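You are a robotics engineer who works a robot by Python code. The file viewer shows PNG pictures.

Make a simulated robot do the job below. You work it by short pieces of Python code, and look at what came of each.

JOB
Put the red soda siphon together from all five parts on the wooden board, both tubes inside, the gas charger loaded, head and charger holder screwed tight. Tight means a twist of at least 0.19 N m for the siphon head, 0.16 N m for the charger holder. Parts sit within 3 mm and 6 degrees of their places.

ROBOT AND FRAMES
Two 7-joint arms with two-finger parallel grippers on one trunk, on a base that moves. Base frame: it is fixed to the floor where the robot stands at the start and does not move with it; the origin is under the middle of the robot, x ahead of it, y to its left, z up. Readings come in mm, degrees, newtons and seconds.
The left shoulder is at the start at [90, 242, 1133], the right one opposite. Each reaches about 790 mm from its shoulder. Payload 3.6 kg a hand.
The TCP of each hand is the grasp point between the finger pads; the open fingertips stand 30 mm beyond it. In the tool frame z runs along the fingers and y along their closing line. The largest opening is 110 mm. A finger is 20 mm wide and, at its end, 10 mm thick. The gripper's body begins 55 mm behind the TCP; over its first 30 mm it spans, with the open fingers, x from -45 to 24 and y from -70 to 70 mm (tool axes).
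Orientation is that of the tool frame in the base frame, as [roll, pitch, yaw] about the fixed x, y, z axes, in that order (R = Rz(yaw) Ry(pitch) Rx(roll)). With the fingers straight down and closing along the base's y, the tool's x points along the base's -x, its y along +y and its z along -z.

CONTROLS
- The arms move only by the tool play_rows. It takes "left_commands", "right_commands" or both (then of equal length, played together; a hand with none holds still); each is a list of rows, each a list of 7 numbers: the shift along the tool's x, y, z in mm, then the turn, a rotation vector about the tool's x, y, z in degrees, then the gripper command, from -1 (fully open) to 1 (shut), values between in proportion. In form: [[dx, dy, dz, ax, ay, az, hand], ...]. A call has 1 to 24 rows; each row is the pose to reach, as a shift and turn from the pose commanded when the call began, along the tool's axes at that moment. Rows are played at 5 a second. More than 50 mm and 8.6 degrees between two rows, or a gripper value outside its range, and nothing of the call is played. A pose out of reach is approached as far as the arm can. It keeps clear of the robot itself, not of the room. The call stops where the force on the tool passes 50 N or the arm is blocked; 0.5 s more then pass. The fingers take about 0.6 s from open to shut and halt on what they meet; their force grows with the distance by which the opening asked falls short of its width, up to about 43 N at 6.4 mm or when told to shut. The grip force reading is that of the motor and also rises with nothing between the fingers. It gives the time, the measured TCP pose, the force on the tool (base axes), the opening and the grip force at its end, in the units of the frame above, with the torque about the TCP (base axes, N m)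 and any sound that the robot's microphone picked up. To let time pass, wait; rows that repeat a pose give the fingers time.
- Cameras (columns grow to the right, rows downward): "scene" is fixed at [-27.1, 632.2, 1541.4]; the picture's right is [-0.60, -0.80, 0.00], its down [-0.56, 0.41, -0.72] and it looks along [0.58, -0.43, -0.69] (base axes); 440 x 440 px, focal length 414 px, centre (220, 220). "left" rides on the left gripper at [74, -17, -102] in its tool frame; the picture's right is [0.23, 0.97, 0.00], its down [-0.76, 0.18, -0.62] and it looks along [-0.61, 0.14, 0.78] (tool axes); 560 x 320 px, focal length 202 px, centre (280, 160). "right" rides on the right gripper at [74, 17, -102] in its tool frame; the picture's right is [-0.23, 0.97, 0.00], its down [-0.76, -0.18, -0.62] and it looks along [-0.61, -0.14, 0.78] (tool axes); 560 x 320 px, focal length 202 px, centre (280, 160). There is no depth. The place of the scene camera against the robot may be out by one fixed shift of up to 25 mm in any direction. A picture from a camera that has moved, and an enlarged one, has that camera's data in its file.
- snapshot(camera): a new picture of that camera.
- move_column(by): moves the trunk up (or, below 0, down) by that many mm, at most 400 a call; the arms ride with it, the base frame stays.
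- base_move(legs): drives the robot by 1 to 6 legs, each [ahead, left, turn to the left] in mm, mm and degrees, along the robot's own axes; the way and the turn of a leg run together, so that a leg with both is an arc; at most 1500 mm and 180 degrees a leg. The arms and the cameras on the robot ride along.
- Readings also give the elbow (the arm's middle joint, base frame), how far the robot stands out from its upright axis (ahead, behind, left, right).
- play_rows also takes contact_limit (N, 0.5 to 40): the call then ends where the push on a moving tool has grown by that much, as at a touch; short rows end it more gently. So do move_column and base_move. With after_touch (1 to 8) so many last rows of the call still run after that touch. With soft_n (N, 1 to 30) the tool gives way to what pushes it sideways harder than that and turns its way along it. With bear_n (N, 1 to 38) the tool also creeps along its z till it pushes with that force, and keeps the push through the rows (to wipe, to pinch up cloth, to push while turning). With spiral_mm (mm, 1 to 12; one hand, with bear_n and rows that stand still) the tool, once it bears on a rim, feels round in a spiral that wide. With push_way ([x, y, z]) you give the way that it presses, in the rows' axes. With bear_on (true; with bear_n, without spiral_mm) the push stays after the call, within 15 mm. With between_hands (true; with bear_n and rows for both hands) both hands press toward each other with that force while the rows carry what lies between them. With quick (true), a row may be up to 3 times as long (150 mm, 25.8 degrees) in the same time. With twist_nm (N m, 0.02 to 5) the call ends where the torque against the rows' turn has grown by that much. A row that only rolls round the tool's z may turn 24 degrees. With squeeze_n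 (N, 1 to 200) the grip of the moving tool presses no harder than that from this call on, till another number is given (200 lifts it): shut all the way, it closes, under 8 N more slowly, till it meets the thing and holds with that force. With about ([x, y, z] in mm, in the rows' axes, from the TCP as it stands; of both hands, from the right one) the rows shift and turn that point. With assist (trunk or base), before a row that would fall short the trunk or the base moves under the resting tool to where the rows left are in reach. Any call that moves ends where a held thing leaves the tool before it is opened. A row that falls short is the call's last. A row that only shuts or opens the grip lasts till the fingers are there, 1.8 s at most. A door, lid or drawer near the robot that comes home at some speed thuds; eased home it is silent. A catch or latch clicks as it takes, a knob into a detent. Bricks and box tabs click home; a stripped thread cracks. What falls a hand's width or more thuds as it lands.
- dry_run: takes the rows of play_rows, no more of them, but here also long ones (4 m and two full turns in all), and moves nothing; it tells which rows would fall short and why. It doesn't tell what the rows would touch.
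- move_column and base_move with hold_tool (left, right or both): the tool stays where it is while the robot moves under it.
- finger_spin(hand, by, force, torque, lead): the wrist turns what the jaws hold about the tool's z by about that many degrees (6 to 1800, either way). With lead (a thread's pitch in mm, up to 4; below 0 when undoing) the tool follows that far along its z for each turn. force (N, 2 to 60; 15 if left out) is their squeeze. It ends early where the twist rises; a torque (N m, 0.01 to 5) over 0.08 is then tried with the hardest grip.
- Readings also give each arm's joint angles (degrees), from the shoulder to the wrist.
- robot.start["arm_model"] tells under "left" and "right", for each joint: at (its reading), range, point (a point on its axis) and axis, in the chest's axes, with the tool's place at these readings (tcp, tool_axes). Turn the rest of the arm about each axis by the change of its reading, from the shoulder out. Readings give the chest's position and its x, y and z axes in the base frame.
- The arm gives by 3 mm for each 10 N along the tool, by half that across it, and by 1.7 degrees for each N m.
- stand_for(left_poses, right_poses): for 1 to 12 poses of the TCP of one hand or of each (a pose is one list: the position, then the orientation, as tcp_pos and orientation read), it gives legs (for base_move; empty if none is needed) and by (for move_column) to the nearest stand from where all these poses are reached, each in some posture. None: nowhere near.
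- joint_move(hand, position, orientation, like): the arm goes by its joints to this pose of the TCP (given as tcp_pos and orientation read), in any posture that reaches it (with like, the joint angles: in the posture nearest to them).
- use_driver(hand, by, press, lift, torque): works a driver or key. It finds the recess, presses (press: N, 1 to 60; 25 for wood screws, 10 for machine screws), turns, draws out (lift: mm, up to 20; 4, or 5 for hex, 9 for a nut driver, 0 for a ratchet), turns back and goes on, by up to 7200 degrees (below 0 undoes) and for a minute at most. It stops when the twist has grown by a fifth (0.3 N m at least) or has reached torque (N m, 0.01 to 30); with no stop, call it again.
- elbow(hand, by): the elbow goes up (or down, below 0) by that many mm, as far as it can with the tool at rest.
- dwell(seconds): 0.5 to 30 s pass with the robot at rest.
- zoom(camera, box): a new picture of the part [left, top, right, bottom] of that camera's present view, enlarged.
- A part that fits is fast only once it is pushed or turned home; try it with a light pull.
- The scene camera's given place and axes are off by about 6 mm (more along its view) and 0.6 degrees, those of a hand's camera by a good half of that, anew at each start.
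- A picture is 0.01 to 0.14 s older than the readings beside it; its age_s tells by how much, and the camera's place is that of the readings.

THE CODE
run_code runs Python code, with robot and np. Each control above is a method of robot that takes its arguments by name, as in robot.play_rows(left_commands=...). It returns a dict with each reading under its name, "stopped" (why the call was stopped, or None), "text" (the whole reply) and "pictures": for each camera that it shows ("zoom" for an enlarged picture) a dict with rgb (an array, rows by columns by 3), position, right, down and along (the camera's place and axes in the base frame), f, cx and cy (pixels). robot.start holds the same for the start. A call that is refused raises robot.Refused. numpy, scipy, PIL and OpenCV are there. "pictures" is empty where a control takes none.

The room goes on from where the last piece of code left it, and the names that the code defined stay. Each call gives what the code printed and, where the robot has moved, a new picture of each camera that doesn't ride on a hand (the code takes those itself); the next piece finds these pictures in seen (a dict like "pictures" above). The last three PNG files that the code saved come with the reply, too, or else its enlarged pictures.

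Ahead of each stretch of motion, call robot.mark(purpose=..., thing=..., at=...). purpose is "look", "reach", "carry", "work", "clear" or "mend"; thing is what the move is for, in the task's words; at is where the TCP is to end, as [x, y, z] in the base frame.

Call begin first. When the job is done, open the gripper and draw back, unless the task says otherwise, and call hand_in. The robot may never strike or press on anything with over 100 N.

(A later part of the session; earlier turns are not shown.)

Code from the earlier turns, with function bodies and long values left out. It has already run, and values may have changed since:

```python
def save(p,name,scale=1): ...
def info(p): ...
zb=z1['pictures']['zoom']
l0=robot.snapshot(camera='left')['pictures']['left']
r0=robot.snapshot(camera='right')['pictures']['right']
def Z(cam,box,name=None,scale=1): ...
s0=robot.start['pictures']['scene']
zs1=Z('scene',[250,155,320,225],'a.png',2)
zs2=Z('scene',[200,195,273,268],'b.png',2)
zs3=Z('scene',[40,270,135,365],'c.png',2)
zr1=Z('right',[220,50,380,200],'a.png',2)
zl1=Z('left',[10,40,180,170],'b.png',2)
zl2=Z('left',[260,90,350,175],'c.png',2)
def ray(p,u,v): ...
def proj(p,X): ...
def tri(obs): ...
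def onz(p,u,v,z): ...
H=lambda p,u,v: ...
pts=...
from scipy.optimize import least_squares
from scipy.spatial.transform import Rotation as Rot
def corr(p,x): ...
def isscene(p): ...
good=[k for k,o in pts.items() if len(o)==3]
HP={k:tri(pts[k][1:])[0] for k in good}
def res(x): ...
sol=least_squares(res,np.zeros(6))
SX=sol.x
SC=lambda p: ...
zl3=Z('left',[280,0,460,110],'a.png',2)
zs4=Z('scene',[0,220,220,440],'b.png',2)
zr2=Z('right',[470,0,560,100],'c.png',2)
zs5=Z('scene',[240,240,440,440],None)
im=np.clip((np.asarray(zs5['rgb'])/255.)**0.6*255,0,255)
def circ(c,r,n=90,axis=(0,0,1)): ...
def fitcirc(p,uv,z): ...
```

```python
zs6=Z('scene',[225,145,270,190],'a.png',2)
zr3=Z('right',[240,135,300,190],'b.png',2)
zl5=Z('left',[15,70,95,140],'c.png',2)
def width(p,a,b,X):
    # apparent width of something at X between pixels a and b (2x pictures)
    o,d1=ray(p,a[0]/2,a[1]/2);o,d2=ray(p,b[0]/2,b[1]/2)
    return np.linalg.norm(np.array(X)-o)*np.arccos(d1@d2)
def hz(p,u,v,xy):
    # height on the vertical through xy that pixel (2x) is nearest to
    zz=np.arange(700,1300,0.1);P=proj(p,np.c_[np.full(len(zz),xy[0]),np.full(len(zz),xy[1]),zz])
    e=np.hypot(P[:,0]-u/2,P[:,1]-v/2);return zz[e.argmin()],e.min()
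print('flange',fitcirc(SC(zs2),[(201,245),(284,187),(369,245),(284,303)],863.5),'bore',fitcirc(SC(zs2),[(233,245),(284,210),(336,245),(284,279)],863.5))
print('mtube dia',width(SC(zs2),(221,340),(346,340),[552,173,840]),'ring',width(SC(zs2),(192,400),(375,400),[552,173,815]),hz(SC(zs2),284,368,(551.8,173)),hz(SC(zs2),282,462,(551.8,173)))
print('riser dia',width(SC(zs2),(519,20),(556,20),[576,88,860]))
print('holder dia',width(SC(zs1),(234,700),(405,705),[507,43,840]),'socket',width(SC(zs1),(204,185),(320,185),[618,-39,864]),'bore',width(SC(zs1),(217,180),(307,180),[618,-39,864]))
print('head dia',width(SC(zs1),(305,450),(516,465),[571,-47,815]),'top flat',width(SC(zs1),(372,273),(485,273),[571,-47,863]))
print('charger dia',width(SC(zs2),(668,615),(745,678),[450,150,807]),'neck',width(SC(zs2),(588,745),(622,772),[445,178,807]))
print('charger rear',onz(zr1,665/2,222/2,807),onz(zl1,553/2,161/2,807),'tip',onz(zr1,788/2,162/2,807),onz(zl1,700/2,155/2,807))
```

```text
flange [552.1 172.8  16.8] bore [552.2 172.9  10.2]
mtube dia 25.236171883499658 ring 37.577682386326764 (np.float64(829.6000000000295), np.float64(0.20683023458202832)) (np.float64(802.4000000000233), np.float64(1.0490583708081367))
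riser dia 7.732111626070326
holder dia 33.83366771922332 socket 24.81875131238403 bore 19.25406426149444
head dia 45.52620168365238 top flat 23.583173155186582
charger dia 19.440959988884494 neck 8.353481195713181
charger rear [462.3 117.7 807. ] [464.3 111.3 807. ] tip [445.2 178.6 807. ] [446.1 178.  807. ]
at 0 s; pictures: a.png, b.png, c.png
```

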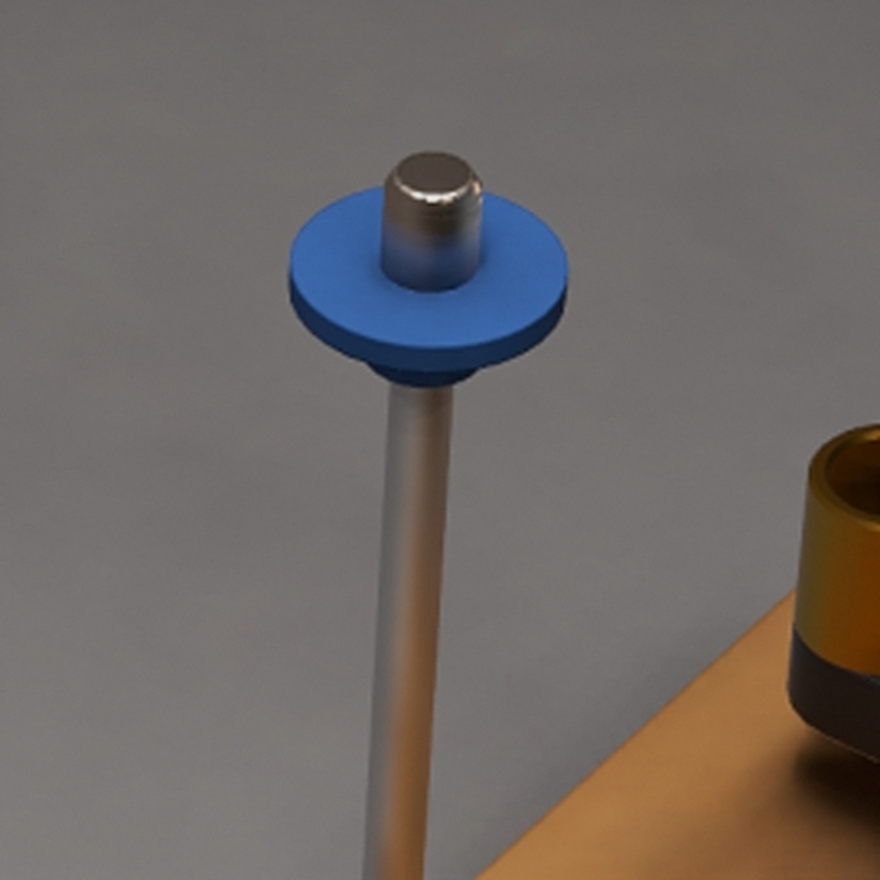

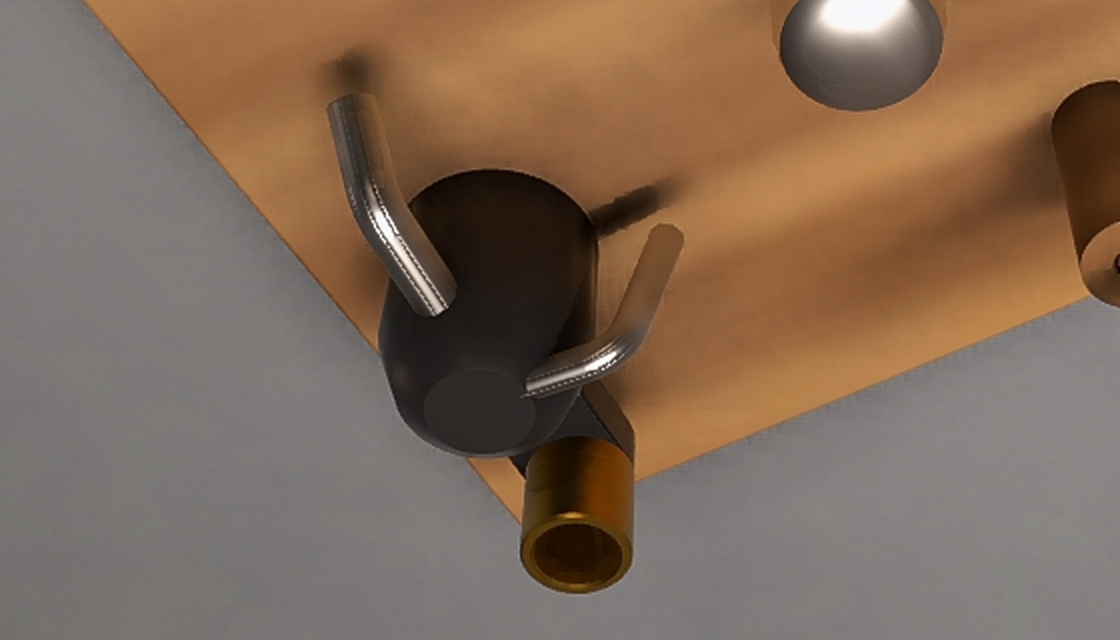

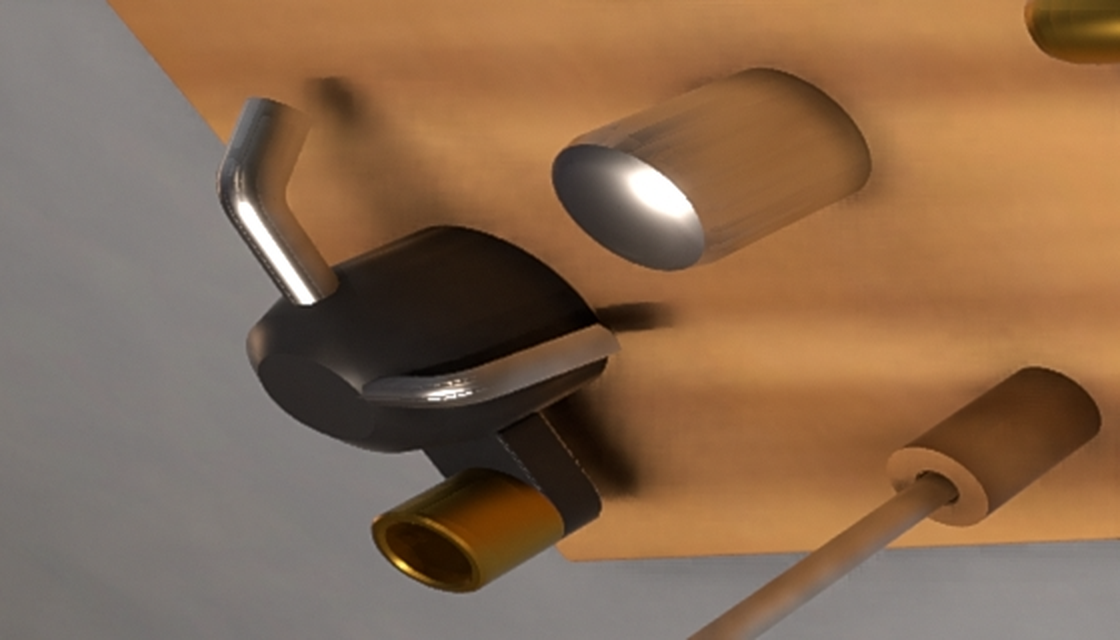

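```python
S=SC
def T3(*o): 
    X,e=tri([H(*a) for a in o]); return X,e
print('head top',T3((S(zs1),428,273),(zr3,480,410),(zl5,312,392)))
print('socket top',T3((S(zs1),262,180),(zr3,577,552),(zl5,428,548)))
print('spout root',T3((S(zs1),500,376),(zr3,438,303),(zl5,318,288)))
print('spout knee',T3((S(zs1),597,418),(zr3,372,215),(zl5,250,188)))
print('spout tip',T3((S(zs1),650,524),(zr3,351,100),(zl5,280,108)))
print('lever root',T3((S(zs1),402,305),(zr3,526,389),(zl5,366,393)))
print('lever knee',T3((S(zs1),340,360),(zr3,618,352),(zl5,455,393)))
print('lever tip',T3((S(zs1),298,507),(zr3,670,230),(zl5,608,338)))
print('arm corner top',T3((S(zs1),304,340),(zl5,499,432)),'bottom',T3((S(zs1),302,388),(zl5,540,411)))
for nm,p,uv in [('R',zr3,[(415,198),(450,176),(495,169),(550,184),(585,213)]),('S',S(zs1),[(322,514),(360,532),(415,541),(470,528),(503,498)]),('L',zl5,[(440,226),(500,237),(560,276),(595,320),(606,365)])]:
    print('head base',nm,fitcirc(p,uv,797))
print('holder base',fitcirc(zl5,[(765,68),(820,88),(858,125),(871,165),(860,192)],797),'top',T3((S(zs1),328,636),(zr3,860,45),(zl5,628,206)))
print('riser top',hz(S(zs6),434,172,(576,87.7)),'disc top',hz(S(zs6),429,266,(576,87.7)),'disc',fitcirc(S(zs6),[(290,272),(345,197),(530,205),(568,268),(425,347)],976),'stub',width(S(zs6),(383,220),(484,225),[576,88,985]))
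print('disc thickness',hz(S(zs6),425,347,(576-16*.75,87.7+16*.66)),hz(S(zs6),424,368,(576-16*.75,87.7+16*.66)))
print('socket bottom',hz(S(zs1),250,308,(618-12.4*.7,-39.3+12.4*.71)))
AM=robot.start['arm_model']
def fk(side,q):
    m=AM[side]; R=np.eye(3); t=np.zeros(3); P=[]
    for i in range(7):
        p=np.array(m['point'][i]); a=np.array(m['axis'][i]); a=a/np.linalg.norm(a)
        P.append(R@p+t)
        Ri=Rot.from_rotvec(a*np.radians(q[i]-m['at'][i])).as_matrix()
        t=t+R@(p-Ri@p); R=R@Ri
    return R@np.array(m['tcp'])+t, R@np.array(m['tool_axes']).T, np.array(P)
def chest(r): return np.array(r['chest position']),np.array(r['chest axes']).T
def chest_at(x,y,h,dz=0):
    c,A=chest(robot.start); Rz=Rot.from_euler('z',h-0.1,degrees=True).as_matrix()
    return Rz@(c-[2.8,0.7,0])+[x,y,dz],Rz@A
def eul(o): return Rot.from_euler('xyz',o,degrees=True).as_matrix()
def toeul(R): return Rot.from_matrix(R).as_euler('xyz',degrees=True)
def ik(side,C,pos,R,q0,w=0.02):
    c,A=C; rg=np.array(AM[side]['range']); q0=np.clip(q0,rg[:,0]+1,rg[:,1]-1)
    def f(q):
        p,Rr,_=fk(side,q)
        return np.r_[A@p+c-pos,Rot.from_matrix(R.T@A@Rr).as_rotvec()*300,(q-q0)*w]
    s=least_squares(f,q0,bounds=(rg[:,0],rg[:,1]))
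    return s.x,np.linalg.norm(s.fun[:6]),A@fk(side,s.x)[2][3]+c
for sd in ('left','right'):
    p,R,P=fk(sd,robot.start[sd+'_joint angles']);c,A=chest(robot.start);print(A@p+c,toeul(A@R),A@P[3]+c)
```

```text
head top (array([576.3, -49.3, 860.9]), [0.3, 0.0, 0.3])
socket top (array([618.2, -39.3, 864.2]), [0.5, 0.4, 0.3])
spout root (array([558.2, -54.9, 843. ]), [1.3, 1.9, 0.6])
spout knee (array([535.7, -62.2, 840.5]), [0.3, 1.3, 1.5])
spout tip (array([520.1, -64.1, 821.9]), [1.5, 0.7, 0.8])
lever root (array([574.8, -39.4, 858.4]), [1.1, 0.3, 0.9])
lever knee (array([570.9, -18.8, 856.6]), [1.1, 0.2, 1.0])
lever tip (array([567.3,  -7. , 824.2]), [0.9, 0.6, 1.3])
arm corner top (array([598.7, -37.4, 834.3]), [0.1, 0.1]) bottom (array([602.3, -42.1, 816.6]), [0.3, 0.3])
head base R [583.9 -52.   23.6]
head base S [584.  -57.   23.6]
head base L [584.3 -59.   23.9]
holder base [512.1  38.1  16.9] top (array([508.1,  42.9, 856.5]), [1.0, 0.7, 0.4])
riser top (np.float64(991.3000000000662), np.float64(5.176966457358207)) disc top (np.float64(977.9000000000632), np.float64(4.963130564251913)) disc [577.7  84.6  16.9] stub 11.956808117909453
disc thickness (np.float64(977.6000000000631), np.float64(4.749515890821461)) (np.float64(974.6000000000624), np.float64(4.759770940492253))
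socket bottom (np.float64(839.8000000000318), np.float64(0.3971979824312705))
[ 321.5  470.8 1191.8] [ 179.9    0.1 -180. ] [ 360.4  199.8 1286.4]
[ 344.5   46.8 1126.1] [-180.    -0.1 -180. ] [ 361.2 -240.9 1290.8]
at 0 s; pictures: none, as the robot has not moved
```

```python
R0=np.diag([-1.,1,-1])
def Rz(a): return Rot.from_euler('z',a,degrees=True).as_matrix()
def down(psi): return Rz(psi)@R0
def side(az,tilt):
    # fingers point to azimuth az, tilt below level, camera on top
    z=np.array([np.cos(np.radians(az))*np.cos(np.radians(tilt)),np.sin(np.radians(az))*np.cos(np.radians(tilt)),-np.sin(np.radians(tilt))])
    x=np.array([0,0,1.])-z*z[2];x/=np.linalg.norm(x)
    return np.c_[x,np.cross(z,x),z]
rp=[[552,173,885,180,0,-140],[577,86,1009,180,0,-140],[576,-49,860,180,0,-140],[508,43,860,180,0,-140],[478,559,1200,180,0,-120],[495,605,1100,180,0,-120]]
lp=[[470,558,865,*toeul(side(10,12))]]
print(robot.stand_for(left_poses=lp,right_poses=rp)['text'])
qr=np.array(robot.start['right_joint angles']);ql=np.array(robot.start['left_joint angles'])
for st in [(22,237,40),(40,225,35),(50,215,40)]:
    C=chest_at(*st);print('stand',st,'Rsh',C[1]@np.array(AM['right']['point'][1])+C[0],'Lsh',C[1]@np.array(AM['left']['point'][1])+C[0])
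    for nm,p in [('mtube',[552,173,885]),('riser',[577,86,1009]),('riserup',[577,86,1200]),('head',[576,-49,860]),('holder',[508,43,860]),('bottle',[478,559,1000]),('bottlehi',[478,559,1200]),('far',[500,603,1120])]:
        q,e,el=ik('right',C,np.array(p),down(st[2]),qr);print(' ',nm,q.round(0),round(e,1),el.round(0))
    for az in (-20,0,20):
        q,e,el=ik('left',C,np.array([470,558,865]),side(az,12),ql);print('  L',az,q.round(0),round(e,1),el.round(0))
```

```text
legs: [[75.0, 300.0, 0.0], [0.0, 0.0, 60.0]]
by: 0.0
stand (22, 237, 40) Rsh [ 244.5  107.2 1133.3] Lsh [ -65.6  478.1 1133.4]
  mtube [ 109.   87. -110.  127. -126.   96. -168.] 0.0 [ 478. -102. 1129.]
  riser [  23.  128.  -27.  130.  -90.   69. -172.] 44.7 [ 397.  -95. 1318.]
  riserup [ 170.   76. -122.  122. -112.  136. -172.] 145.4 [ 474.  -87. 1222.]
  head [   5.  128.  -57.  122.  -90.   23. -172.] 38.8 [ 440.  -70. 1302.]
  holder [  54.  114.  -76.  135. -117.   66. -172.] 0.1 [ 385. -161. 1215.]
  bottle [ 116.   12. -103.   75. -105.  102. -152.] 0.0 [ 501.  271. 1208.]
  bottlehi [ 140.    5. -111.   57.  -90.  120. -172.] 14.7 [ 436.  268. 1322.]
  far [ 130.   -1. -114.   48.  -90.  112. -172.] 12.6 [ 438.  311. 1273.]
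  L -20 [ 94. -23. 147.  67. 103. 115. 172.] 114.9 [ 224.  580. 1072.]
  L 0 [ 89. -23. 147.  66. 123. 109. 172.] 162.6 [ 219.  576. 1045.]
  L 20 [ 68. -23. 147.  25. 164.  72. 172.] 196.3 [180. 544. 950.]
stand (40, 225, 35) Rsh [ 250.3   76.3 1133.3] Lsh [ -26.3  472.9 1133.4]
  mtube [ 112.   75. -114.  127. -124.   92. -156.] 0.0 [ 506. -105. 1141.]
  riser [ 166.   82. -147.  127. -119.  113. -172.] 43.6 [ 465. -148. 1177.]
  riserup [ 170.   70. -124.  119. -107.  131. -172.] 102.6 [ 465. -121. 1249.]
  head [   4.  125.  -46.  122.  -90.   33. -172.] 20.7 [ 437. -120. 1291.]
  holder [  96.  104. -105.  137. -131.   90. -172.] 0.0 [ 385. -206. 1130.]
  bottle [ 115.    1. -102.   65. -104.  103. -150.] 0.0 [ 486.  270. 1204.]
  bottlehi [ 139.   -6. -110.   46.  -90.  122. -172.] 16.1 [ 420.  270. 1312.]
  far [ 128.  -13. -113.   36.  -90.  115. -172.] 18.3 [ 418.  310. 1258.]
  L -20 [101. -23. 147.  84. 101. 121. 169.] 85.8 [ 276.  553. 1107.]
  L 0 [ 98. -23. 147.  87. 117. 118. 172.] 134.3 [ 274.  552. 1093.]
  L 20 [ 93. -23. 147.  86. 135. 115. 172.] 185.6 [ 271.  549. 1068.]
stand (50, 215, 40) Rsh [ 272.5   85.2 1133.3] Lsh [ -37.6  456.1 1133.4]
  mtube [ 110.   83. -112.  132. -127.   95. -160.] 0.0 [ 519. -109. 1132.]
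  riser [  26.  126.  -24.  133.  -90.   74. -172.] 25.8 [ 425. -125. 1309.]
  riserup [ 170.   75. -119.  124. -110.  138. -172.] 118.4 [ 501. -108. 1227.]
  head [   7.  129.  -58.  126.  -90.   24. -172.] 21.7 [ 461.  -94. 1308.]
  holder [  83.  112.  -98.  142. -129.   82. -172.] 0.0 [ 397. -201. 1159.]
  bottle [ 116.    7. -102.   72. -105.  102. -149.] 0.0 [ 513.  272. 1207.]
  bottlehi [ 140.   -1. -110.   52.  -90.  121. -172.] 11.7 [ 445.  269. 1319.]
  far [ 129.   -7. -113.   43.  -90.  114. -172.] 11.6 [ 444.  310. 1268.]
  L -20 [ 98. -23. 147.  75. 100. 118. 172.] 96.2 [ 255.  561. 1092.]
  L 0 [ 95. -23. 147.  78. 116. 115. 172.] 144.5 [ 253.  559. 1077.]
  L 20 [ 87. -23. 147.  72. 139. 108. 172.] 194.6 [ 245.  553. 1040.]
at 0 s; pictures: scene
```

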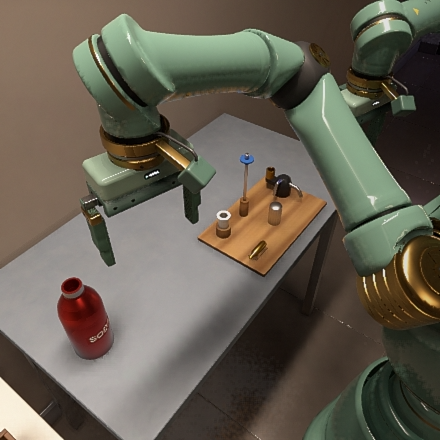

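```python
rng=np.random.default_rng(0)
def allik(sd,C,pos,R,n=14):
    rg=np.array(AM[sd]['range']);out=[]
    for i in range(n):
        q0=rg[:,0]+(rg[:,1]-rg[:,0])*(0.15+0.7*rng.random(7))
        q,e,el=ik(sd,C,np.array(pos,float),R,q0,w=0.01)
        if e<1: out.append((q,el,np.min(np.minimum(q-rg[:,0],rg[:,1]-q))))
    return out
import time;t=time.time()
C=chest_at(30,235,40)
for az,tl,flip in [(10,12,0),(-15,12,0),(10,12,1),(10,35,1),(10,35,0)]:
    R=side(az,tl)@(Rz(180) if flip else np.eye(3))
    o=allik('left',C,[470,558,865],R,10)
    print(az,tl,flip)
    for q,el,m in sorted(o,key=lambda a:-a[1][2]): print('   ',q.round(0),el.round(0),round(m))
print(time.time()-t)
```

```text
10 12 0
    [ 64.  23. -90. 104. 137.  61.  72.] [ 62. 701. 951.] 27
    [ 58.  23. -83. 104. -11. -58. -83.] [ 49. 689. 930.] 40
    [ 49.  21. -73. 104. -11. -53. -95.] [ 33. 665. 901.] 40
    [  27.    8.  -45.  104.   -4.  -42. -137.] [  7. 562. 839.] 31
    [  25.    6.  -42.  104.   -3.  -41. -143.] [  7. 547. 835.] 29
    [ 12. -14. -22. 104.  17. -39. 170.] [ 23. 429. 834.] 2
-15 12 0
    [  84.   28. -111.   98.  124.   30.  117.] [  74.  744. 1038.] 36
    [  60.   30.  -79.   98.   -3.  -16. -114.] [ 26. 715. 949.] 46
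    [  59.   29.  -78.   98.    0.  -16. -118.] [ 25. 713. 945.] 46
    [  49.   27.  -65.   98. -159.   18.   15.] [ 13. 686. 912.] 5
    [  46.   25.  -60.   98. -151.   20.    3.] [  9. 674. 900.] 13
    [  42.   23.  -54.   98. -145.   24.  -10.] [  6. 657. 885.] 19
    [ 19. -23.  -1.  98.  64. -74. 135.] [ 71. 424. 853.] 0
    [ 19. -23.  -1.  98.  64. -74. 135.] [ 71. 424. 853.] 0
    [  29.   10.  -34.   98. -139.   40.  -42.] [  8. 581. 845.] 25
10 12 1
    [ 57.  23. -83. 104. -11. -58.  96.] [ 49. 689. 929.] 40
    [  9. -23. -15. 104.  25. -41. -26.] [ 38. 388. 848.] 0
    [ 29.  10. -48. 104.  -6. -43.  48.] [  8. 576. 844.] 33
    [ 23.   4. -40. 104.  -1. -40.  32.] [  7. 535. 832.] 27
    [ 19.  -2. -33. 104.   5. -39.  16.] [ 10. 494. 828.] 21
10 35 1
    [ 66.  20. -80. 105.  32. -73.  81.] [ 82. 699. 963.] 39
    [ 58.  19. -71. 105.  31. -75.  72.] [ 72. 679. 933.] 39
    [ 55.  17. -67. 105.  31. -76.  68.] [ 67. 667. 919.] 39
    [ 54.  17. -66. 105.  31. -76.  67.] [ 66. 664. 916.] 39
    [  43.   11.  -53.  105.  164.   78. -170.] [ 58. 618. 879.] 0
    [ 19. -23. -19. 105.  16. -78.   6.] [ 77. 419. 856.] 0
    [ 35.   3. -42. 105.  25. -80.  41.] [ 55. 564. 855.] 26
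10 35 0
    [ 116.    2. -138.  105.   28.  -56.  -37.] [ 183.  668. 1191.] 9
    [ 43.  11. -53. 105. 164.  78.  10.] [ 58. 618. 879.] 0
    [ 39.   7. -48. 105. 162.  79.   4.] [ 56. 596. 867.] 2
12.117839813232422
at 0 s; pictures: none, as the robot has not moved
```

```python
print('caddy corner',T3((S(zs4),22,835),(zl3,686,612)),T3((S(zs4),22,835),(zl3,635,565)))
def ike(sd,C,pos,R,q0,ez,w=0.002):
    c,A=C; rg=np.array(AM[sd]['range']); q0=np.clip(q0,rg[:,0]+1,rg[:,1]-1)
    def f(q):
        p,Rr,P=fk(sd,q)
        return np.r_[A@p+c-pos,Rot.from_matrix(R.T@A@Rr).as_rotvec()*300,((A@P[3]+c)[2]-ez)*0.03,(q-q0)*w]
    s=least_squares(f,q0,bounds=(rg[:,0],rg[:,1]))
    return s.x,np.linalg.norm(s.fun[:6]),A@fk(sd,s.x)[2][3]+c
C=chest_at(30,235,40)
for az in (-5,10,25):
  for tl in (12,20):
    for ez in (1000,1060,1120):
        for q0 in ([64,23,-90,104,137,61,72],[58,23,-83,104,-11,-58,-83]):
            q,e,el=ike('left',C,np.array([470,558,865]),side(az,tl),np.array(q0,float),ez)
            print(az,tl,ez,q.round(0),round(e,1),el.round(0))
```

```text
caddy corner (array([373. , 737.9, 864.2]), [0.7, 0.7]) (array([377.9, 735.7, 835.8]), [11.2, 11.2])
-5 12 1000 [  75.   28. -101.  102.  138.   41.   91.] 0.0 [  62.  733. 1000.]
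-5 12 1000 [  75.   28. -101.  102.  -21.  -41.  -68.] 0.0 [  62.  733. 1000.]
-5 12 1060 [  90.   23. -120.  102.  131.   51.  109.] 0.0 [ 102.  736. 1060.]
-5 12 1060 [  90.   23. -120.  102.  -22.  -51.  -45.] 0.0 [ 102.  736. 1060.]
-5 12 1120 [ 103.   12. -139.  102.  128.   63.  124.] 0.0 [ 149.  712. 1120.]
-5 12 1120 [ 103.   12. -139.  102.  -18.  -63.  -22.] 0.0 [ 149.  712. 1120.]
-5 20 1000 [ 74.  28. -96. 104. 160.  40.  70.] 0.0 [  61.  734. 1000.]
-5 20 1000 [ 74.  28. -96. 104.   1. -40. -89.] 0.0 [  61.  734. 1000.]
-5 20 1060 [  89.   24. -114.  104.  150.   44.   94.] 0.0 [  94.  740. 1060.]
-5 20 1060 [  89.   24. -114.  104.   -7.  -44.  -63.] 0.0 [  94.  740. 1060.]
-5 20 1120 [ 102.   16. -132.  104.  143.   51.  114.] 0.0 [ 134.  724. 1120.]
-5 20 1120 [ 102.   16. -132.  104.  -10.  -51.  -39.] 0.0 [ 134.  724. 1120.]
10 12 1000 [  76.   22. -105.  104.  136.   68.   83.] 0.0 [  92.  717. 1000.]
10 12 1000 [  76.   22. -105.  104.   -7.  -68.  -59.] 0.0 [  92.  717. 1000.]
10 12 1060 [  90.   16. -122.  104.  137.   76.   97.] 0.0 [ 132.  715. 1060.]
10 12 1060 [  90.   16. -122.  104.   -1.  -76.  -40.] 0.0 [ 132.  715. 1060.]
10 12 1120 [ 103.    5. -139.  104.  139.   83.  112.] 0.0 [ 176.  684. 1120.]
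10 12 1120 [ 103.    5. -139.  104.    7.  -83.  -20.] 0.0 [ 176.  684. 1120.]
10 20 1000 [  76.   22. -100.  106.  150.   66.   72.] 0.0 [  89.  719. 1000.]
10 20 1000 [  76.   22. -100.  106.    6.  -66.  -71.] 0.0 [  89.  719. 1000.]
10 20 1060 [  90.   18. -116.  106.  150.   70.   88.] 0.0 [ 123.  721. 1060.]
10 20 1060 [  90.   18. -116.  106.    9.  -70.  -53.] 0.0 [ 123.  721. 1060.]
10 20 1120 [ 102.   10. -132.  106.  151.   73.  105.] 0.0 [ 161.  700. 1120.]
10 20 1120 [ 102.   10. -132.  106.   12.  -73.  -34.] 0.0 [ 161.  700. 1120.]
25 12 1000 [  77.   13. -108.  101.  133.   93.   77.] 0.0 [ 128.  691. 1000.]
25 12 1000 [  77.   13. -108.  101.    8.  -93.  -47.] 0.0 [ 128.  691. 1000.]
25 12 1060 [  91.    7. -123.  101.  139.   99.   90.] 0.0 [ 166.  683. 1060.]
25 12 1060 [  91.    7. -123.  101.   20.  -99.  -30.] 0.0 [ 166.  683. 1060.]
25 12 1120 [ 103.   -3. -138.  101.  149.  101.  106.] 0.0 [ 205.  647. 1120.]
25 12 1120 [ 103.   -3. -138.  101.   32. -101.  -12.] 0.0 [ 205.  647. 1120.]
25 20 1000 [  77.   15. -102.  103.  143.   91.   70.] 0.0 [ 124.  694. 1000.]
25 20 1000 [  77.   15. -102.  103.   17.  -91.  -56.] 0.0 [ 124.  694. 1000.]
25 20 1060 [  90.   10. -117.  103.  150.   93.   85.] 0.0 [ 157.  692. 1060.]
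25 20 1060 [  90.   10. -117.  103.   25.  -93.  -40.] 0.0 [ 157.  692. 1060.]
25 20 1120 [ 102.    2. -131.  103.  158.   92.  101.] 0.0 [ 191.  667. 1120.]
25 20 1120 [ 102.    2. -131.  103.   33.  -92.  -24.] 0.0 [ 191.  667. 1120.]
at 0 s; pictures: none, as the robot has not moved
```

```python
robot.mark(purpose='reach',thing='soda siphon bottle and parts on the board',at=[262,490,1126])
r=robot.base_move(legs=[[107,215,40]])
print(r['text'])
l1=robot.snapshot(camera='left')['pictures']['left']; save(l1,'a.png',2)
r1=robot.snapshot(camera='right')['pictures']['right']; save(r1,'b.png',2)
```

```text
time_s: 2.4
left_tcp_pos: [-30.9, 801.0, 1192.4]
left_orientation: [179.9, 0.0, -139.9]
left_wrist_force: [-0.2, -0.2, -0.7]
left_ft_torque: [-0.04, 0.0, -0.05]
left_finger_gap: 110.0
left_finger_force: 0.1
left_joint angles: [129.0, -12.7, 69.0, 105.7, 5.5, 134.3, 26.9]
left_elbow: [173.8, 621.3, 1286.9]
right_tcp_pos: [260.8, 491.5, 1126.4]
right_orientation: [-179.9, -0.1, -139.8]
right_wrist_force: [-0.7, -0.4, 0.3]
right_ft_torque: [0.04, 0.0, 0.01]
right_finger_gap: 110.0
right_finger_force: 0.1
right_joint angles: [131.0, 5.2, -84.0, 101.3, -96.1, 112.5, -118.6]
right_elbow: [457.0, 281.7, 1288.9]
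trunk travel left (down, up): [-250.0, 513.0]
robot x, y, heading: [25.5, 232.4, 40.2]
stands out: [432.0, 291.0, 541.0, 307.0]
chest position: [80.3, 279.4, 1136.6]
chest axes: [[0.7493, 0.6325, -0.1963], [-0.645, 0.7642, 0.0002], [0.1501, 0.1265, 0.9805]]
at 2 s; pictures: scene, a.png, b.png
```

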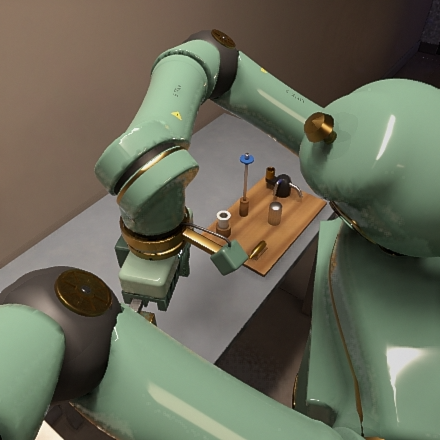

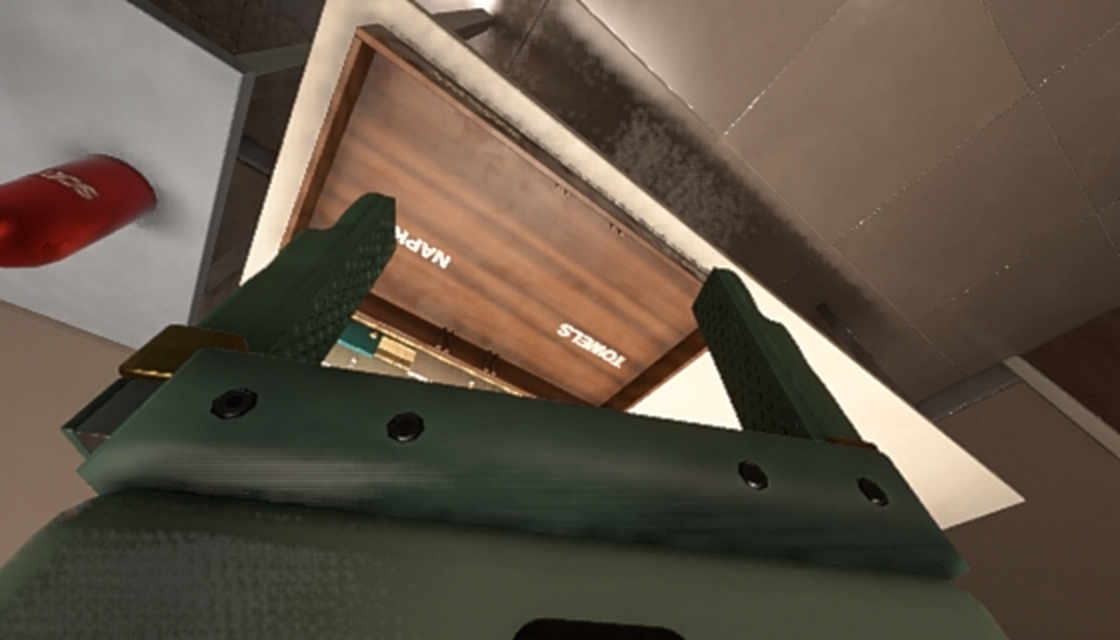

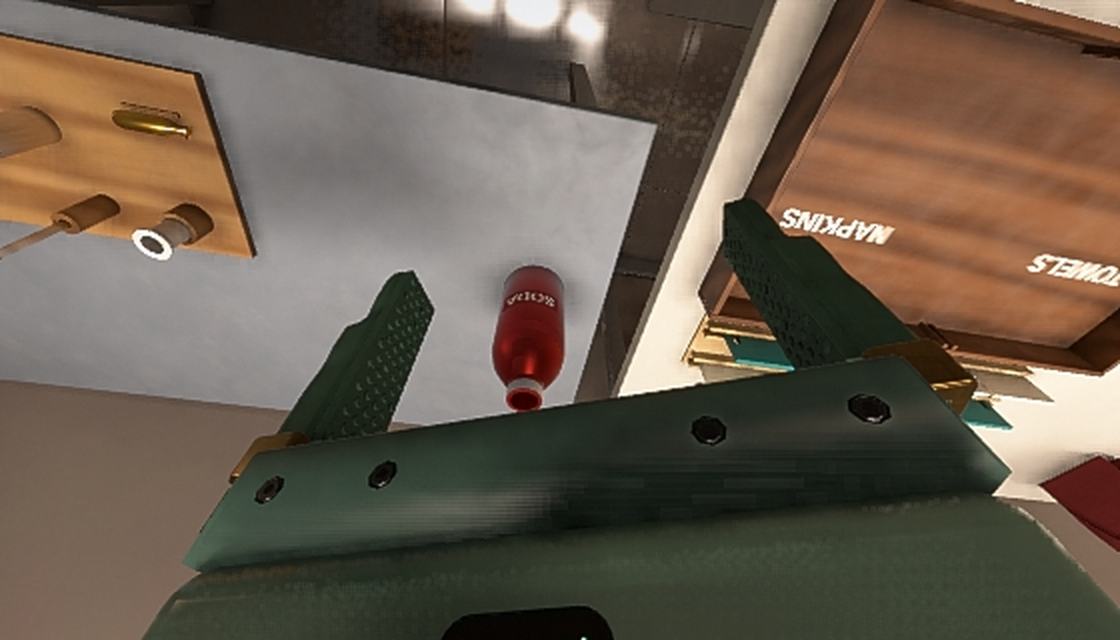

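```python
zr4=Z('right',[230,160,300,210],'a.png',2)
zr5=Z('right',[40,85,135,140],'b.png',2)
zr6=Z('right',[35,25,130,80],'c.png',2)
from scipy.spatial.transform import Slerp
ST={'r':r}
CMD={}
def meas(sd,r=None):
    r=r or ST['r']; return np.array(r[sd+'_tcp_pos'],float),eul(r[sd+'_orientation'])
GR={'left':-1.,'right':-1.}
def g_of(gap): return float(np.clip(1-2*gap/110,-1,1))
def dense(start,wps,blend=40):
    # wps: list of (pos,R,grip). polyline with rounded corners; returns dense pos,R,grip
    W=[start]+list(wps);P=[];Q=[];G=[]
    for a,b in zip(W[:-1],W[1:]):
        pa,pb=np.array(a[0],float),np.array(b[0],float)
        rv=Rot.from_matrix(a[1].T@b[1]).as_rotvec()
        n=max(2,int(max(np.linalg.norm(pb-pa),np.degrees(np.linalg.norm(rv))*5.8)))
        for t in np.arange(n)/n:
            P.append(pa+(pb-pa)*t);Q.append((Rot.from_matrix(a[1])*Rot.from_rotvec(rv*t)).as_quat());G.append(a[2]+(b[2]-a[2])*t)
    P.append(np.array(W[-1][0],float));Q.append(Rot.from_matrix(W[-1][1]).as_quat());G.append(W[-1][2])
    P=np.array(P);Q=np.array(Q);G=np.array(G)
    for i in range(1,len(Q)):
        if Q[i]@Q[i-1]<0: Q[i]*=-1
    if blend>1 and len(W)>2:
        k=int(blend);ker=np.ones(2*k+1)/(2*k+1)
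        def sm(X):
            Xp=np.r_[np.repeat(X[:1],2*k,0),X,np.repeat(X[-1:],2*k,0)]
            return np.stack([np.convolve(Xp[:,j],ker,'valid') for j in range(X.shape[1])],1)
        P=sm(P);Q=sm(Q);G=sm(G[:,None])[:,0]
    return P,Rot.from_quat(Q),G
def sample(P,Rs,G,v=42,w=8.0,n=None,ease=True):
    dp=np.linalg.norm(np.diff(P,axis=0),axis=1);da=np.degrees((Rs[:-1].inv()*Rs[1:]).magnitude())
    s=np.r_[0,np.cumsum(np.maximum(dp/v,da/w)+1e-9)];L=s[-1]
    if n is None: n=max(2,int(np.ceil(L+(1.6 if ease else 0))))
    vel=np.ones(n)
    if ease and n>=4: vel[0]=.55;vel[-1]=.3;vel[-2]=.7
    t=np.cumsum(vel)/vel.sum()*L
    idx=np.interp(t,s,np.arange(len(s)));sl=Slerp(np.arange(len(s)),Rs)
    return [(np.array([np.interp(i,np.arange(len(s)),P[:,j]) for j in range(3)]),sl(min(i,len(s)-1)).as_matrix(),float(np.interp(i,np.arange(len(s)),G))) for i in idx]
def torows(start,poses):
    p0,Rr=start[0],start[1]
    return [[*(Rr.T@(p-p0)).round(2).tolist(),*np.degrees(Rot.from_matrix(Rr.T@R).as_rotvec()).round(3).tolist(),float(np.clip(round(g,4),-1,1))] for p,R,g in poses]
def cur(sd):
    p,R=CMD.get(sd) or meas(sd); return (p,R,GR[sd])
def plan(sd,wps,blend=30,**k):
    st=cur(sd); wps=[(np.array(w[0],float),w[1],w[2] if len(w)>2 else st[2]) for w in wps]
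    return sample(*dense(st,wps,blend),**k)
def show(r,sd='right'):
    print('stopped:',r['stopped'],'| t',r['time_s'])
    for s in ([sd] if isinstance(sd,str) else sd):
        print(s,r[s+'_tcp_pos'],r[s+'_orientation'],'F',r[s+'_wrist_force'],'T',r[s+'_ft_torque'],'gap',r[s+'_finger_gap'],r[s+'_finger_force'],'q',r[s+'_joint angles'],'el',r[s+'_elbow'])
    ex=[l for l in r['text'].split('\n') if not l.startswith(('left_','right_','time_s','trunk travel','robot x','stands out','chest '))]
    if ex: print('\n'.join(ex))
def play(sd,poses,dry=False,**kw):
    st=cur(sd); rows=torows(st,poses)
    if dry:
        d=robot.dry_run(**{sd+'_commands':rows}); print(len(rows),'rows:',d['text']); return d
    r=robot.play_rows(**{sd+'_commands':rows},**kw); ST['r']=r; GR[sd]=poses[-1][2]
    p,R=meas(sd)
    free=(r['stopped'] is None) and 'bear_n' not in kw and 'soft_n' not in kw and np.linalg.norm(p-poses[-1][0])<6
    CMD[sd]=(poses[-1][0].copy(),poses[-1][1].copy()) if free else None
    show(r,sd); return r
def sim(sd,poses,q=None):
    C=chest(ST['r']); q=np.array(ST['r'][sd+'_joint angles']) if q is None else q
    for i,(p,R,g) in enumerate(poses):
        q,e,el=ik(sd,C,p,R,q,w=0.05)
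        if i%3==0 or i==len(poses)-1 or e>1: print(i,p.round(0),q.round(0),round(e,1),el.round(0))
    return q
for psi in (-73,-28,17):
    ps=plan('right',[([545,180,960],down(psi),g_of(60))]); print(psi); sim('right',ps); play('right',ps,dry=True)
```

```text
-73
0 [ 272.  480. 1120.] [ 130.    8.  -84.  105.  -97.  112. -114.] 0.0 [ 470.  270. 1286.]
3 [ 330.  415. 1086.] [ 126.   25.  -85.  120. -100.  111.  -92.] 0.0 [ 523.  201. 1257.]
6 [ 389.  351. 1051.] [ 122.   43.  -89.  131. -104.  111.  -76.] 0.0 [ 551.  112. 1224.]
9 [ 447.  287. 1017.] [ 120.   61.  -94.  137. -111.  113.  -67.] 0.0 [ 545.   15. 1188.]
12 [506. 223. 983.] [ 118.   79.  -99.  135. -120.  114.  -63.] 0.0 [ 511.  -66. 1154.]
15 [545. 180. 960.] [ 116.   87. -101.  131. -124.  112.  -60.] 0.0 [ 484. -103. 1138.]
16 rows: every row is in reach
-28
0 [ 274.  477. 1118.] [ 130.    9.  -84.  105.  -97.  112. -115.] 0.0 [ 473.  267. 1285.]
3 [ 348.  396. 1075.] [ 125.   30.  -87.  124. -100.  110. -100.] 0.0 [ 534.  174. 1249.]
6 [ 422.  315. 1032.] [ 123.   53.  -93.  135. -107.  111.  -96.] 0.0 [ 551.   56. 1208.]
9 [496. 234. 989.] [ 121.   76. -101.  136. -118.  113. -101.] 0.0 [ 518.  -54. 1163.]
12 [545. 180. 960.] [ 119.   87. -105.  131. -124.  112. -105.] 0.0 [ 484. -103. 1139.]
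13 rows: every row is in reach
17
0 [ 274.  477. 1118.] [ 130.    9.  -84.  105.  -96.  112. -117.] 0.0 [ 473.  267. 1285.]
3 [ 348.  396. 1075.] [ 126.   30.  -87.  124. -100.  110. -114.] 0.0 [ 533.  174. 1252.]
6 [ 422.  315. 1032.] [ 124.   53.  -95.  135. -106.  110. -121.] 0.0 [ 550.   55. 1212.]
9 [496. 234. 989.] [ 124.   76. -104.  136. -117.  112. -137.] 0.0 [ 517.  -54. 1167.]
12 [545. 180. 960.] [ 122.   87. -108.  131. -124.  112. -150.] 0.0 [ 484. -103. 1140.]
13 rows: every row is in reach
at 2 s; pictures: scene, a.png, b.png, c.png
```

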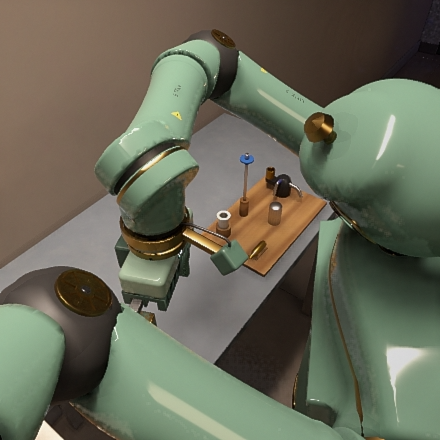

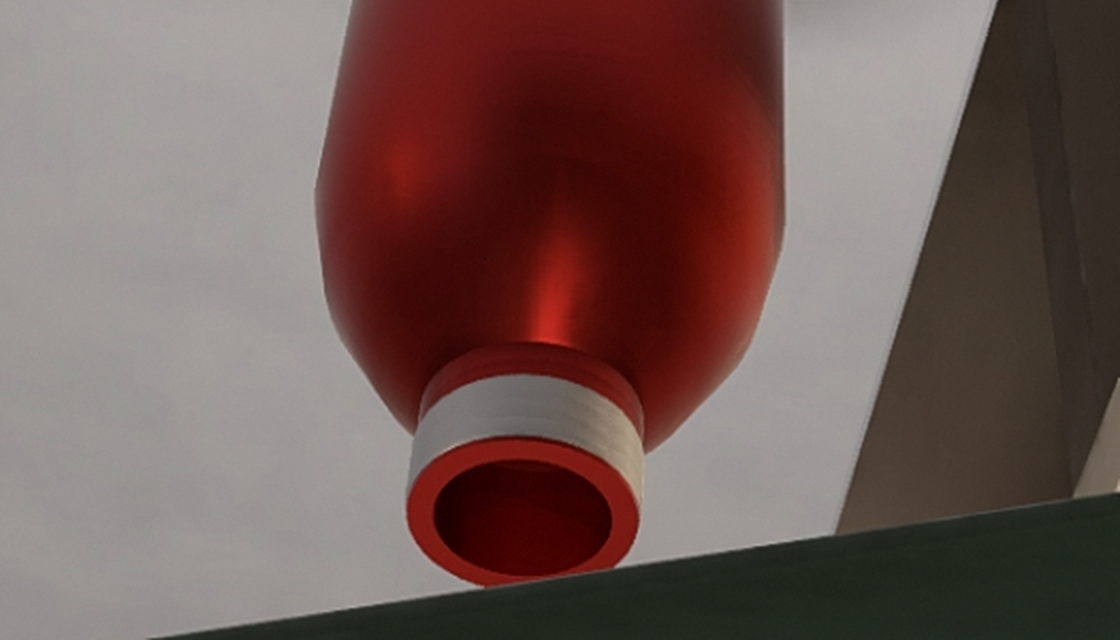

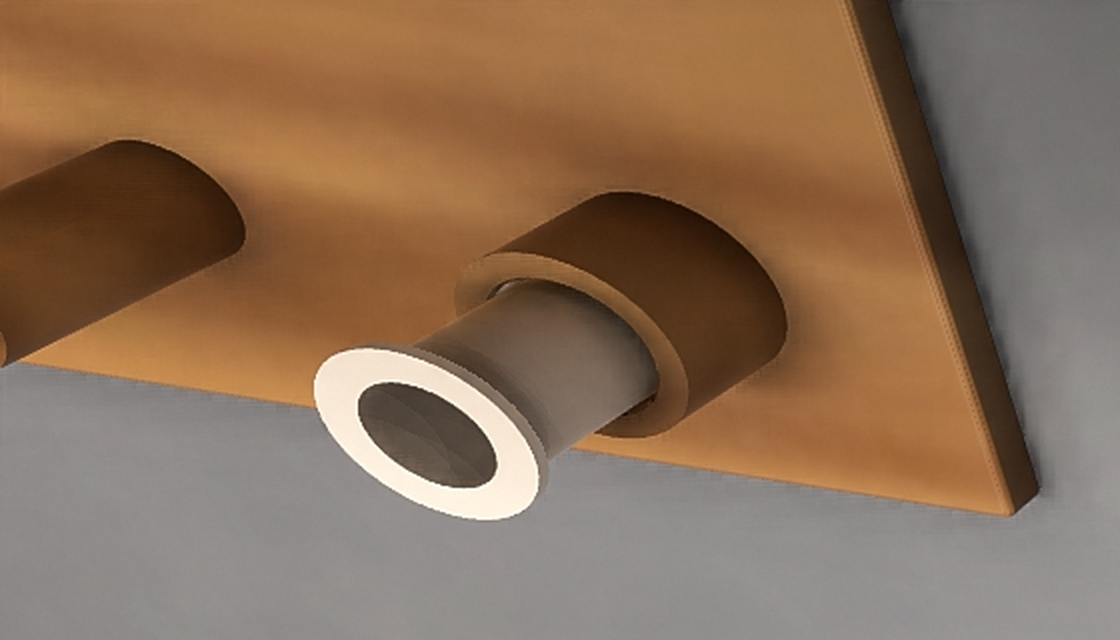

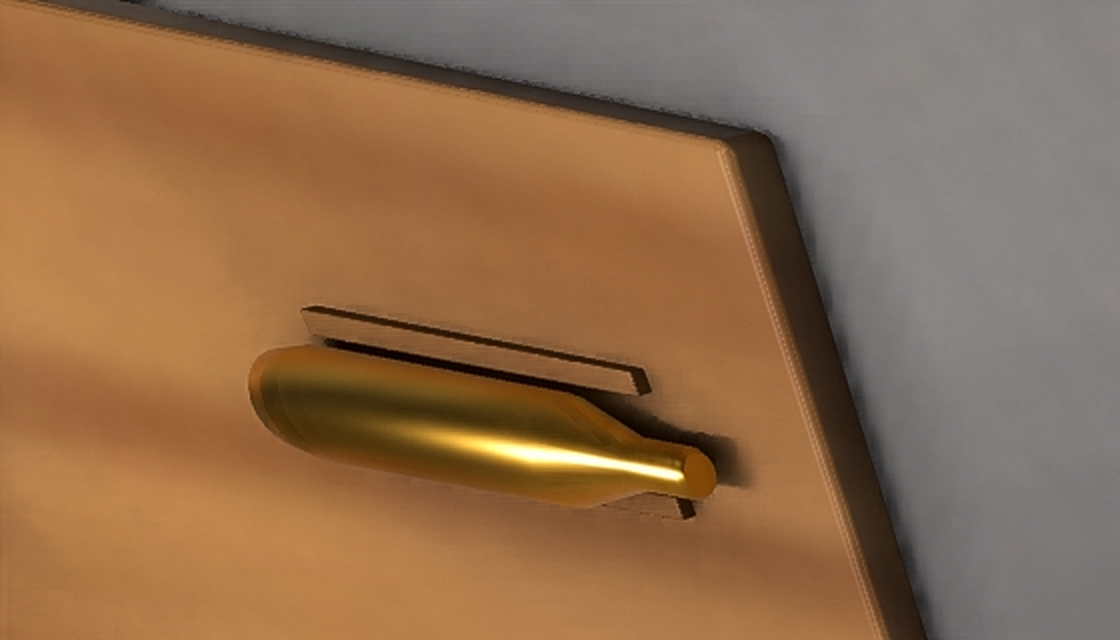

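```python
robot.mark(purpose='reach',thing='short (measuring) tube',at=[552,173,930])
ps=plan('right',[([530,215,1000],down(-73),g_of(56)),([552,173,930],down(-73),g_of(56))],blend=35)
r=play('right',ps)
r2=robot.snapshot(camera='right')['pictures']['right']; save(r2,'a.png',2)
```

```text
stopped: None | t 7.4
right [549.4, 173.5, 927.5] [-179.7, -0.2, 106.7] F [0.6, 0.3, -0.6] T [-0.02, 0.02, 0.0] gap 56.0 0.1 q [110.8, 88.7, -102.6, 130.0, -125.1, 105.9, -58.9] el [475.9, -106.5, 1132.6]
right joints allow a turn about the tool's z of: [230.0, -110.0]
at 7 s; pictures: scene, a.png
```

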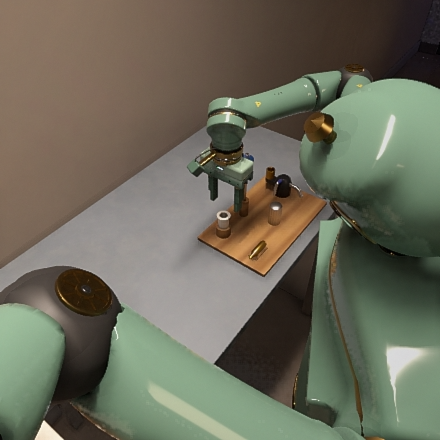

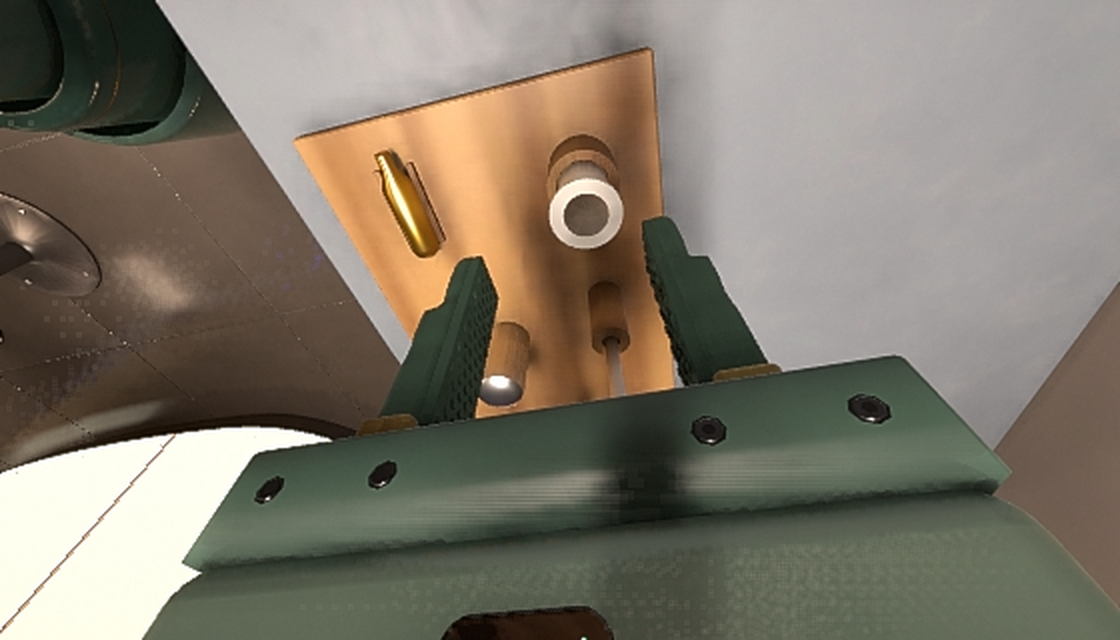

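```python
_play=play
def play(sd,poses,dry=False,**kw):
    r=_play(sd,poses,dry=dry,**kw); CMD.clear(); return r
CMD.clear()
zr7=Z('right',[245,60,345,130],'a.png',2)
zr8=Z('right',[140,55,245,135],'b.png',2)
zs7=Z('scene',[190,165,265,240],'c.png',2)
from scipy.ndimage import map_coordinates, gaussian_filter
def chan(p,w):
    return gaussian_filter(np.asarray(p['rgb'],float)@np.array(w,float),0.7)
def edges(p,c,r,w,sign,k=6,axis=(0,0,1),arc=None,n=72,iters=3,cam=None,minq=0.35):
    # edge pixels near the projected circle; sign=+1: channel grows outward
    I=chan(p,w);q=cam or p;P=proj(q,circ(c,r,n+1,axis))[:-1];C0=proj(q,c)
    for it in range(iters):
        T=np.roll(P,-1,0)-np.roll(P,1,0);N=np.c_[T[:,1],-T[:,0]];N/=np.linalg.norm(N,axis=1)[:,None]
        N*=np.sign(((P-P.mean(0))*N).sum(1))[:,None]
        s=np.arange(-k,k+.01,.25);X=P[:,None,:]+N[:,None,:]*s[None,:,None]
        V=map_coordinates(I,[X[...,1]-.5,X[...,0]-.5],order=1,mode='nearest')
        Gd=gaussian_filter(np.gradient(V,axis=1),[0,2])*sign;j=Gd.argmax(1);g=Gd.max(1)
        E=P+N*s[j][:,None];ok=(g>minq*np.percentile(g,75))&(j>0)&(j<len(s)-1)
        if arc is not None: ok&=arc(E)
        Pc=P-P.mean(0);sc=np.abs(Pc).max()
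        A=np.c_[N,(N*Pc).sum(1)/sc]
        f=least_squares(lambda x:A[ok]@x-s[j][ok],np.zeros(3),loss='cauchy',f_scale=.7)
        d=A@f.x-s[j];P=P+f.x[:2]+Pc*f.x[2]/sc;k=max(2.5,k/2)
    ok&=np.abs(d)<1.5
    return E[ok]
def fitc(p,E,z):
    return fitcirc(p,[(2*u,2*v) for u,v in E],z)
def guess(p,u,v,z): return onz(p,u/2,v/2,z)
OBS=[] # (camera, picture, feature, edge pixels)
def addc(cam,p,name,c,r,w,sign,**k):
    E=edges(p,c,r,w,sign,**k);OBS.append((cam,p,name,E));print(cam,name,len(E),fitc(p,E,c[2]));return E
W=(.33,.33,.33)
for cam,p,u,v in [('right',zr5,428,434),('right',zr1,809,406),('scene',zs2,284,245)]:
    c=guess(p,u,v,863.5);addc(cam,p,'fl_in',c,10.2,W,1);addc(cam,p,'fl_out',c,16.8,W,-1)
c=onz(r2,293,107,863.5);addc('right',zr7,'fl_in',c,10.2,W,1);addc('right',zr7,'fl_out',c,16.8,W,-1)
c=guess(zl1,667,412,863.5);E=addc('left',zl1,'fl_in',c,10.2,W,1)
for cam,p,u,v in [('right',zr4,523,518),('left',zl2,565,508),('scene',zs3,292,144)]:
    c=guess(p,u,v,973);addc(cam,p,'b_in',c,13.4,(1,0,0),1)
```

```text
right fl_in 72 [551.1 179.7  10.2]
right fl_out 72 [551.1 179.7  16.5]
right fl_in 72 [552.1 173.1   9.9]
right fl_out 72 [552.  173.   16.6]
scene fl_in 72 [548.4 194.1  10.2]
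scene fl_out 72 [548.4 194.1  16.6]
right fl_in 71 [560.8 175.8  10. ]
right fl_out 68 [560.8 175.8  16.1]
left fl_in 56 [554.  172.3   9.9]
right b_in 72 [476.4 563.5  13.3]
left b_in 72 [480.1 560.2  13.4]
scene b_in 72 [470.4 577.6  13.3]
at 7 s; pictures: a.png, b.png, c.png
```

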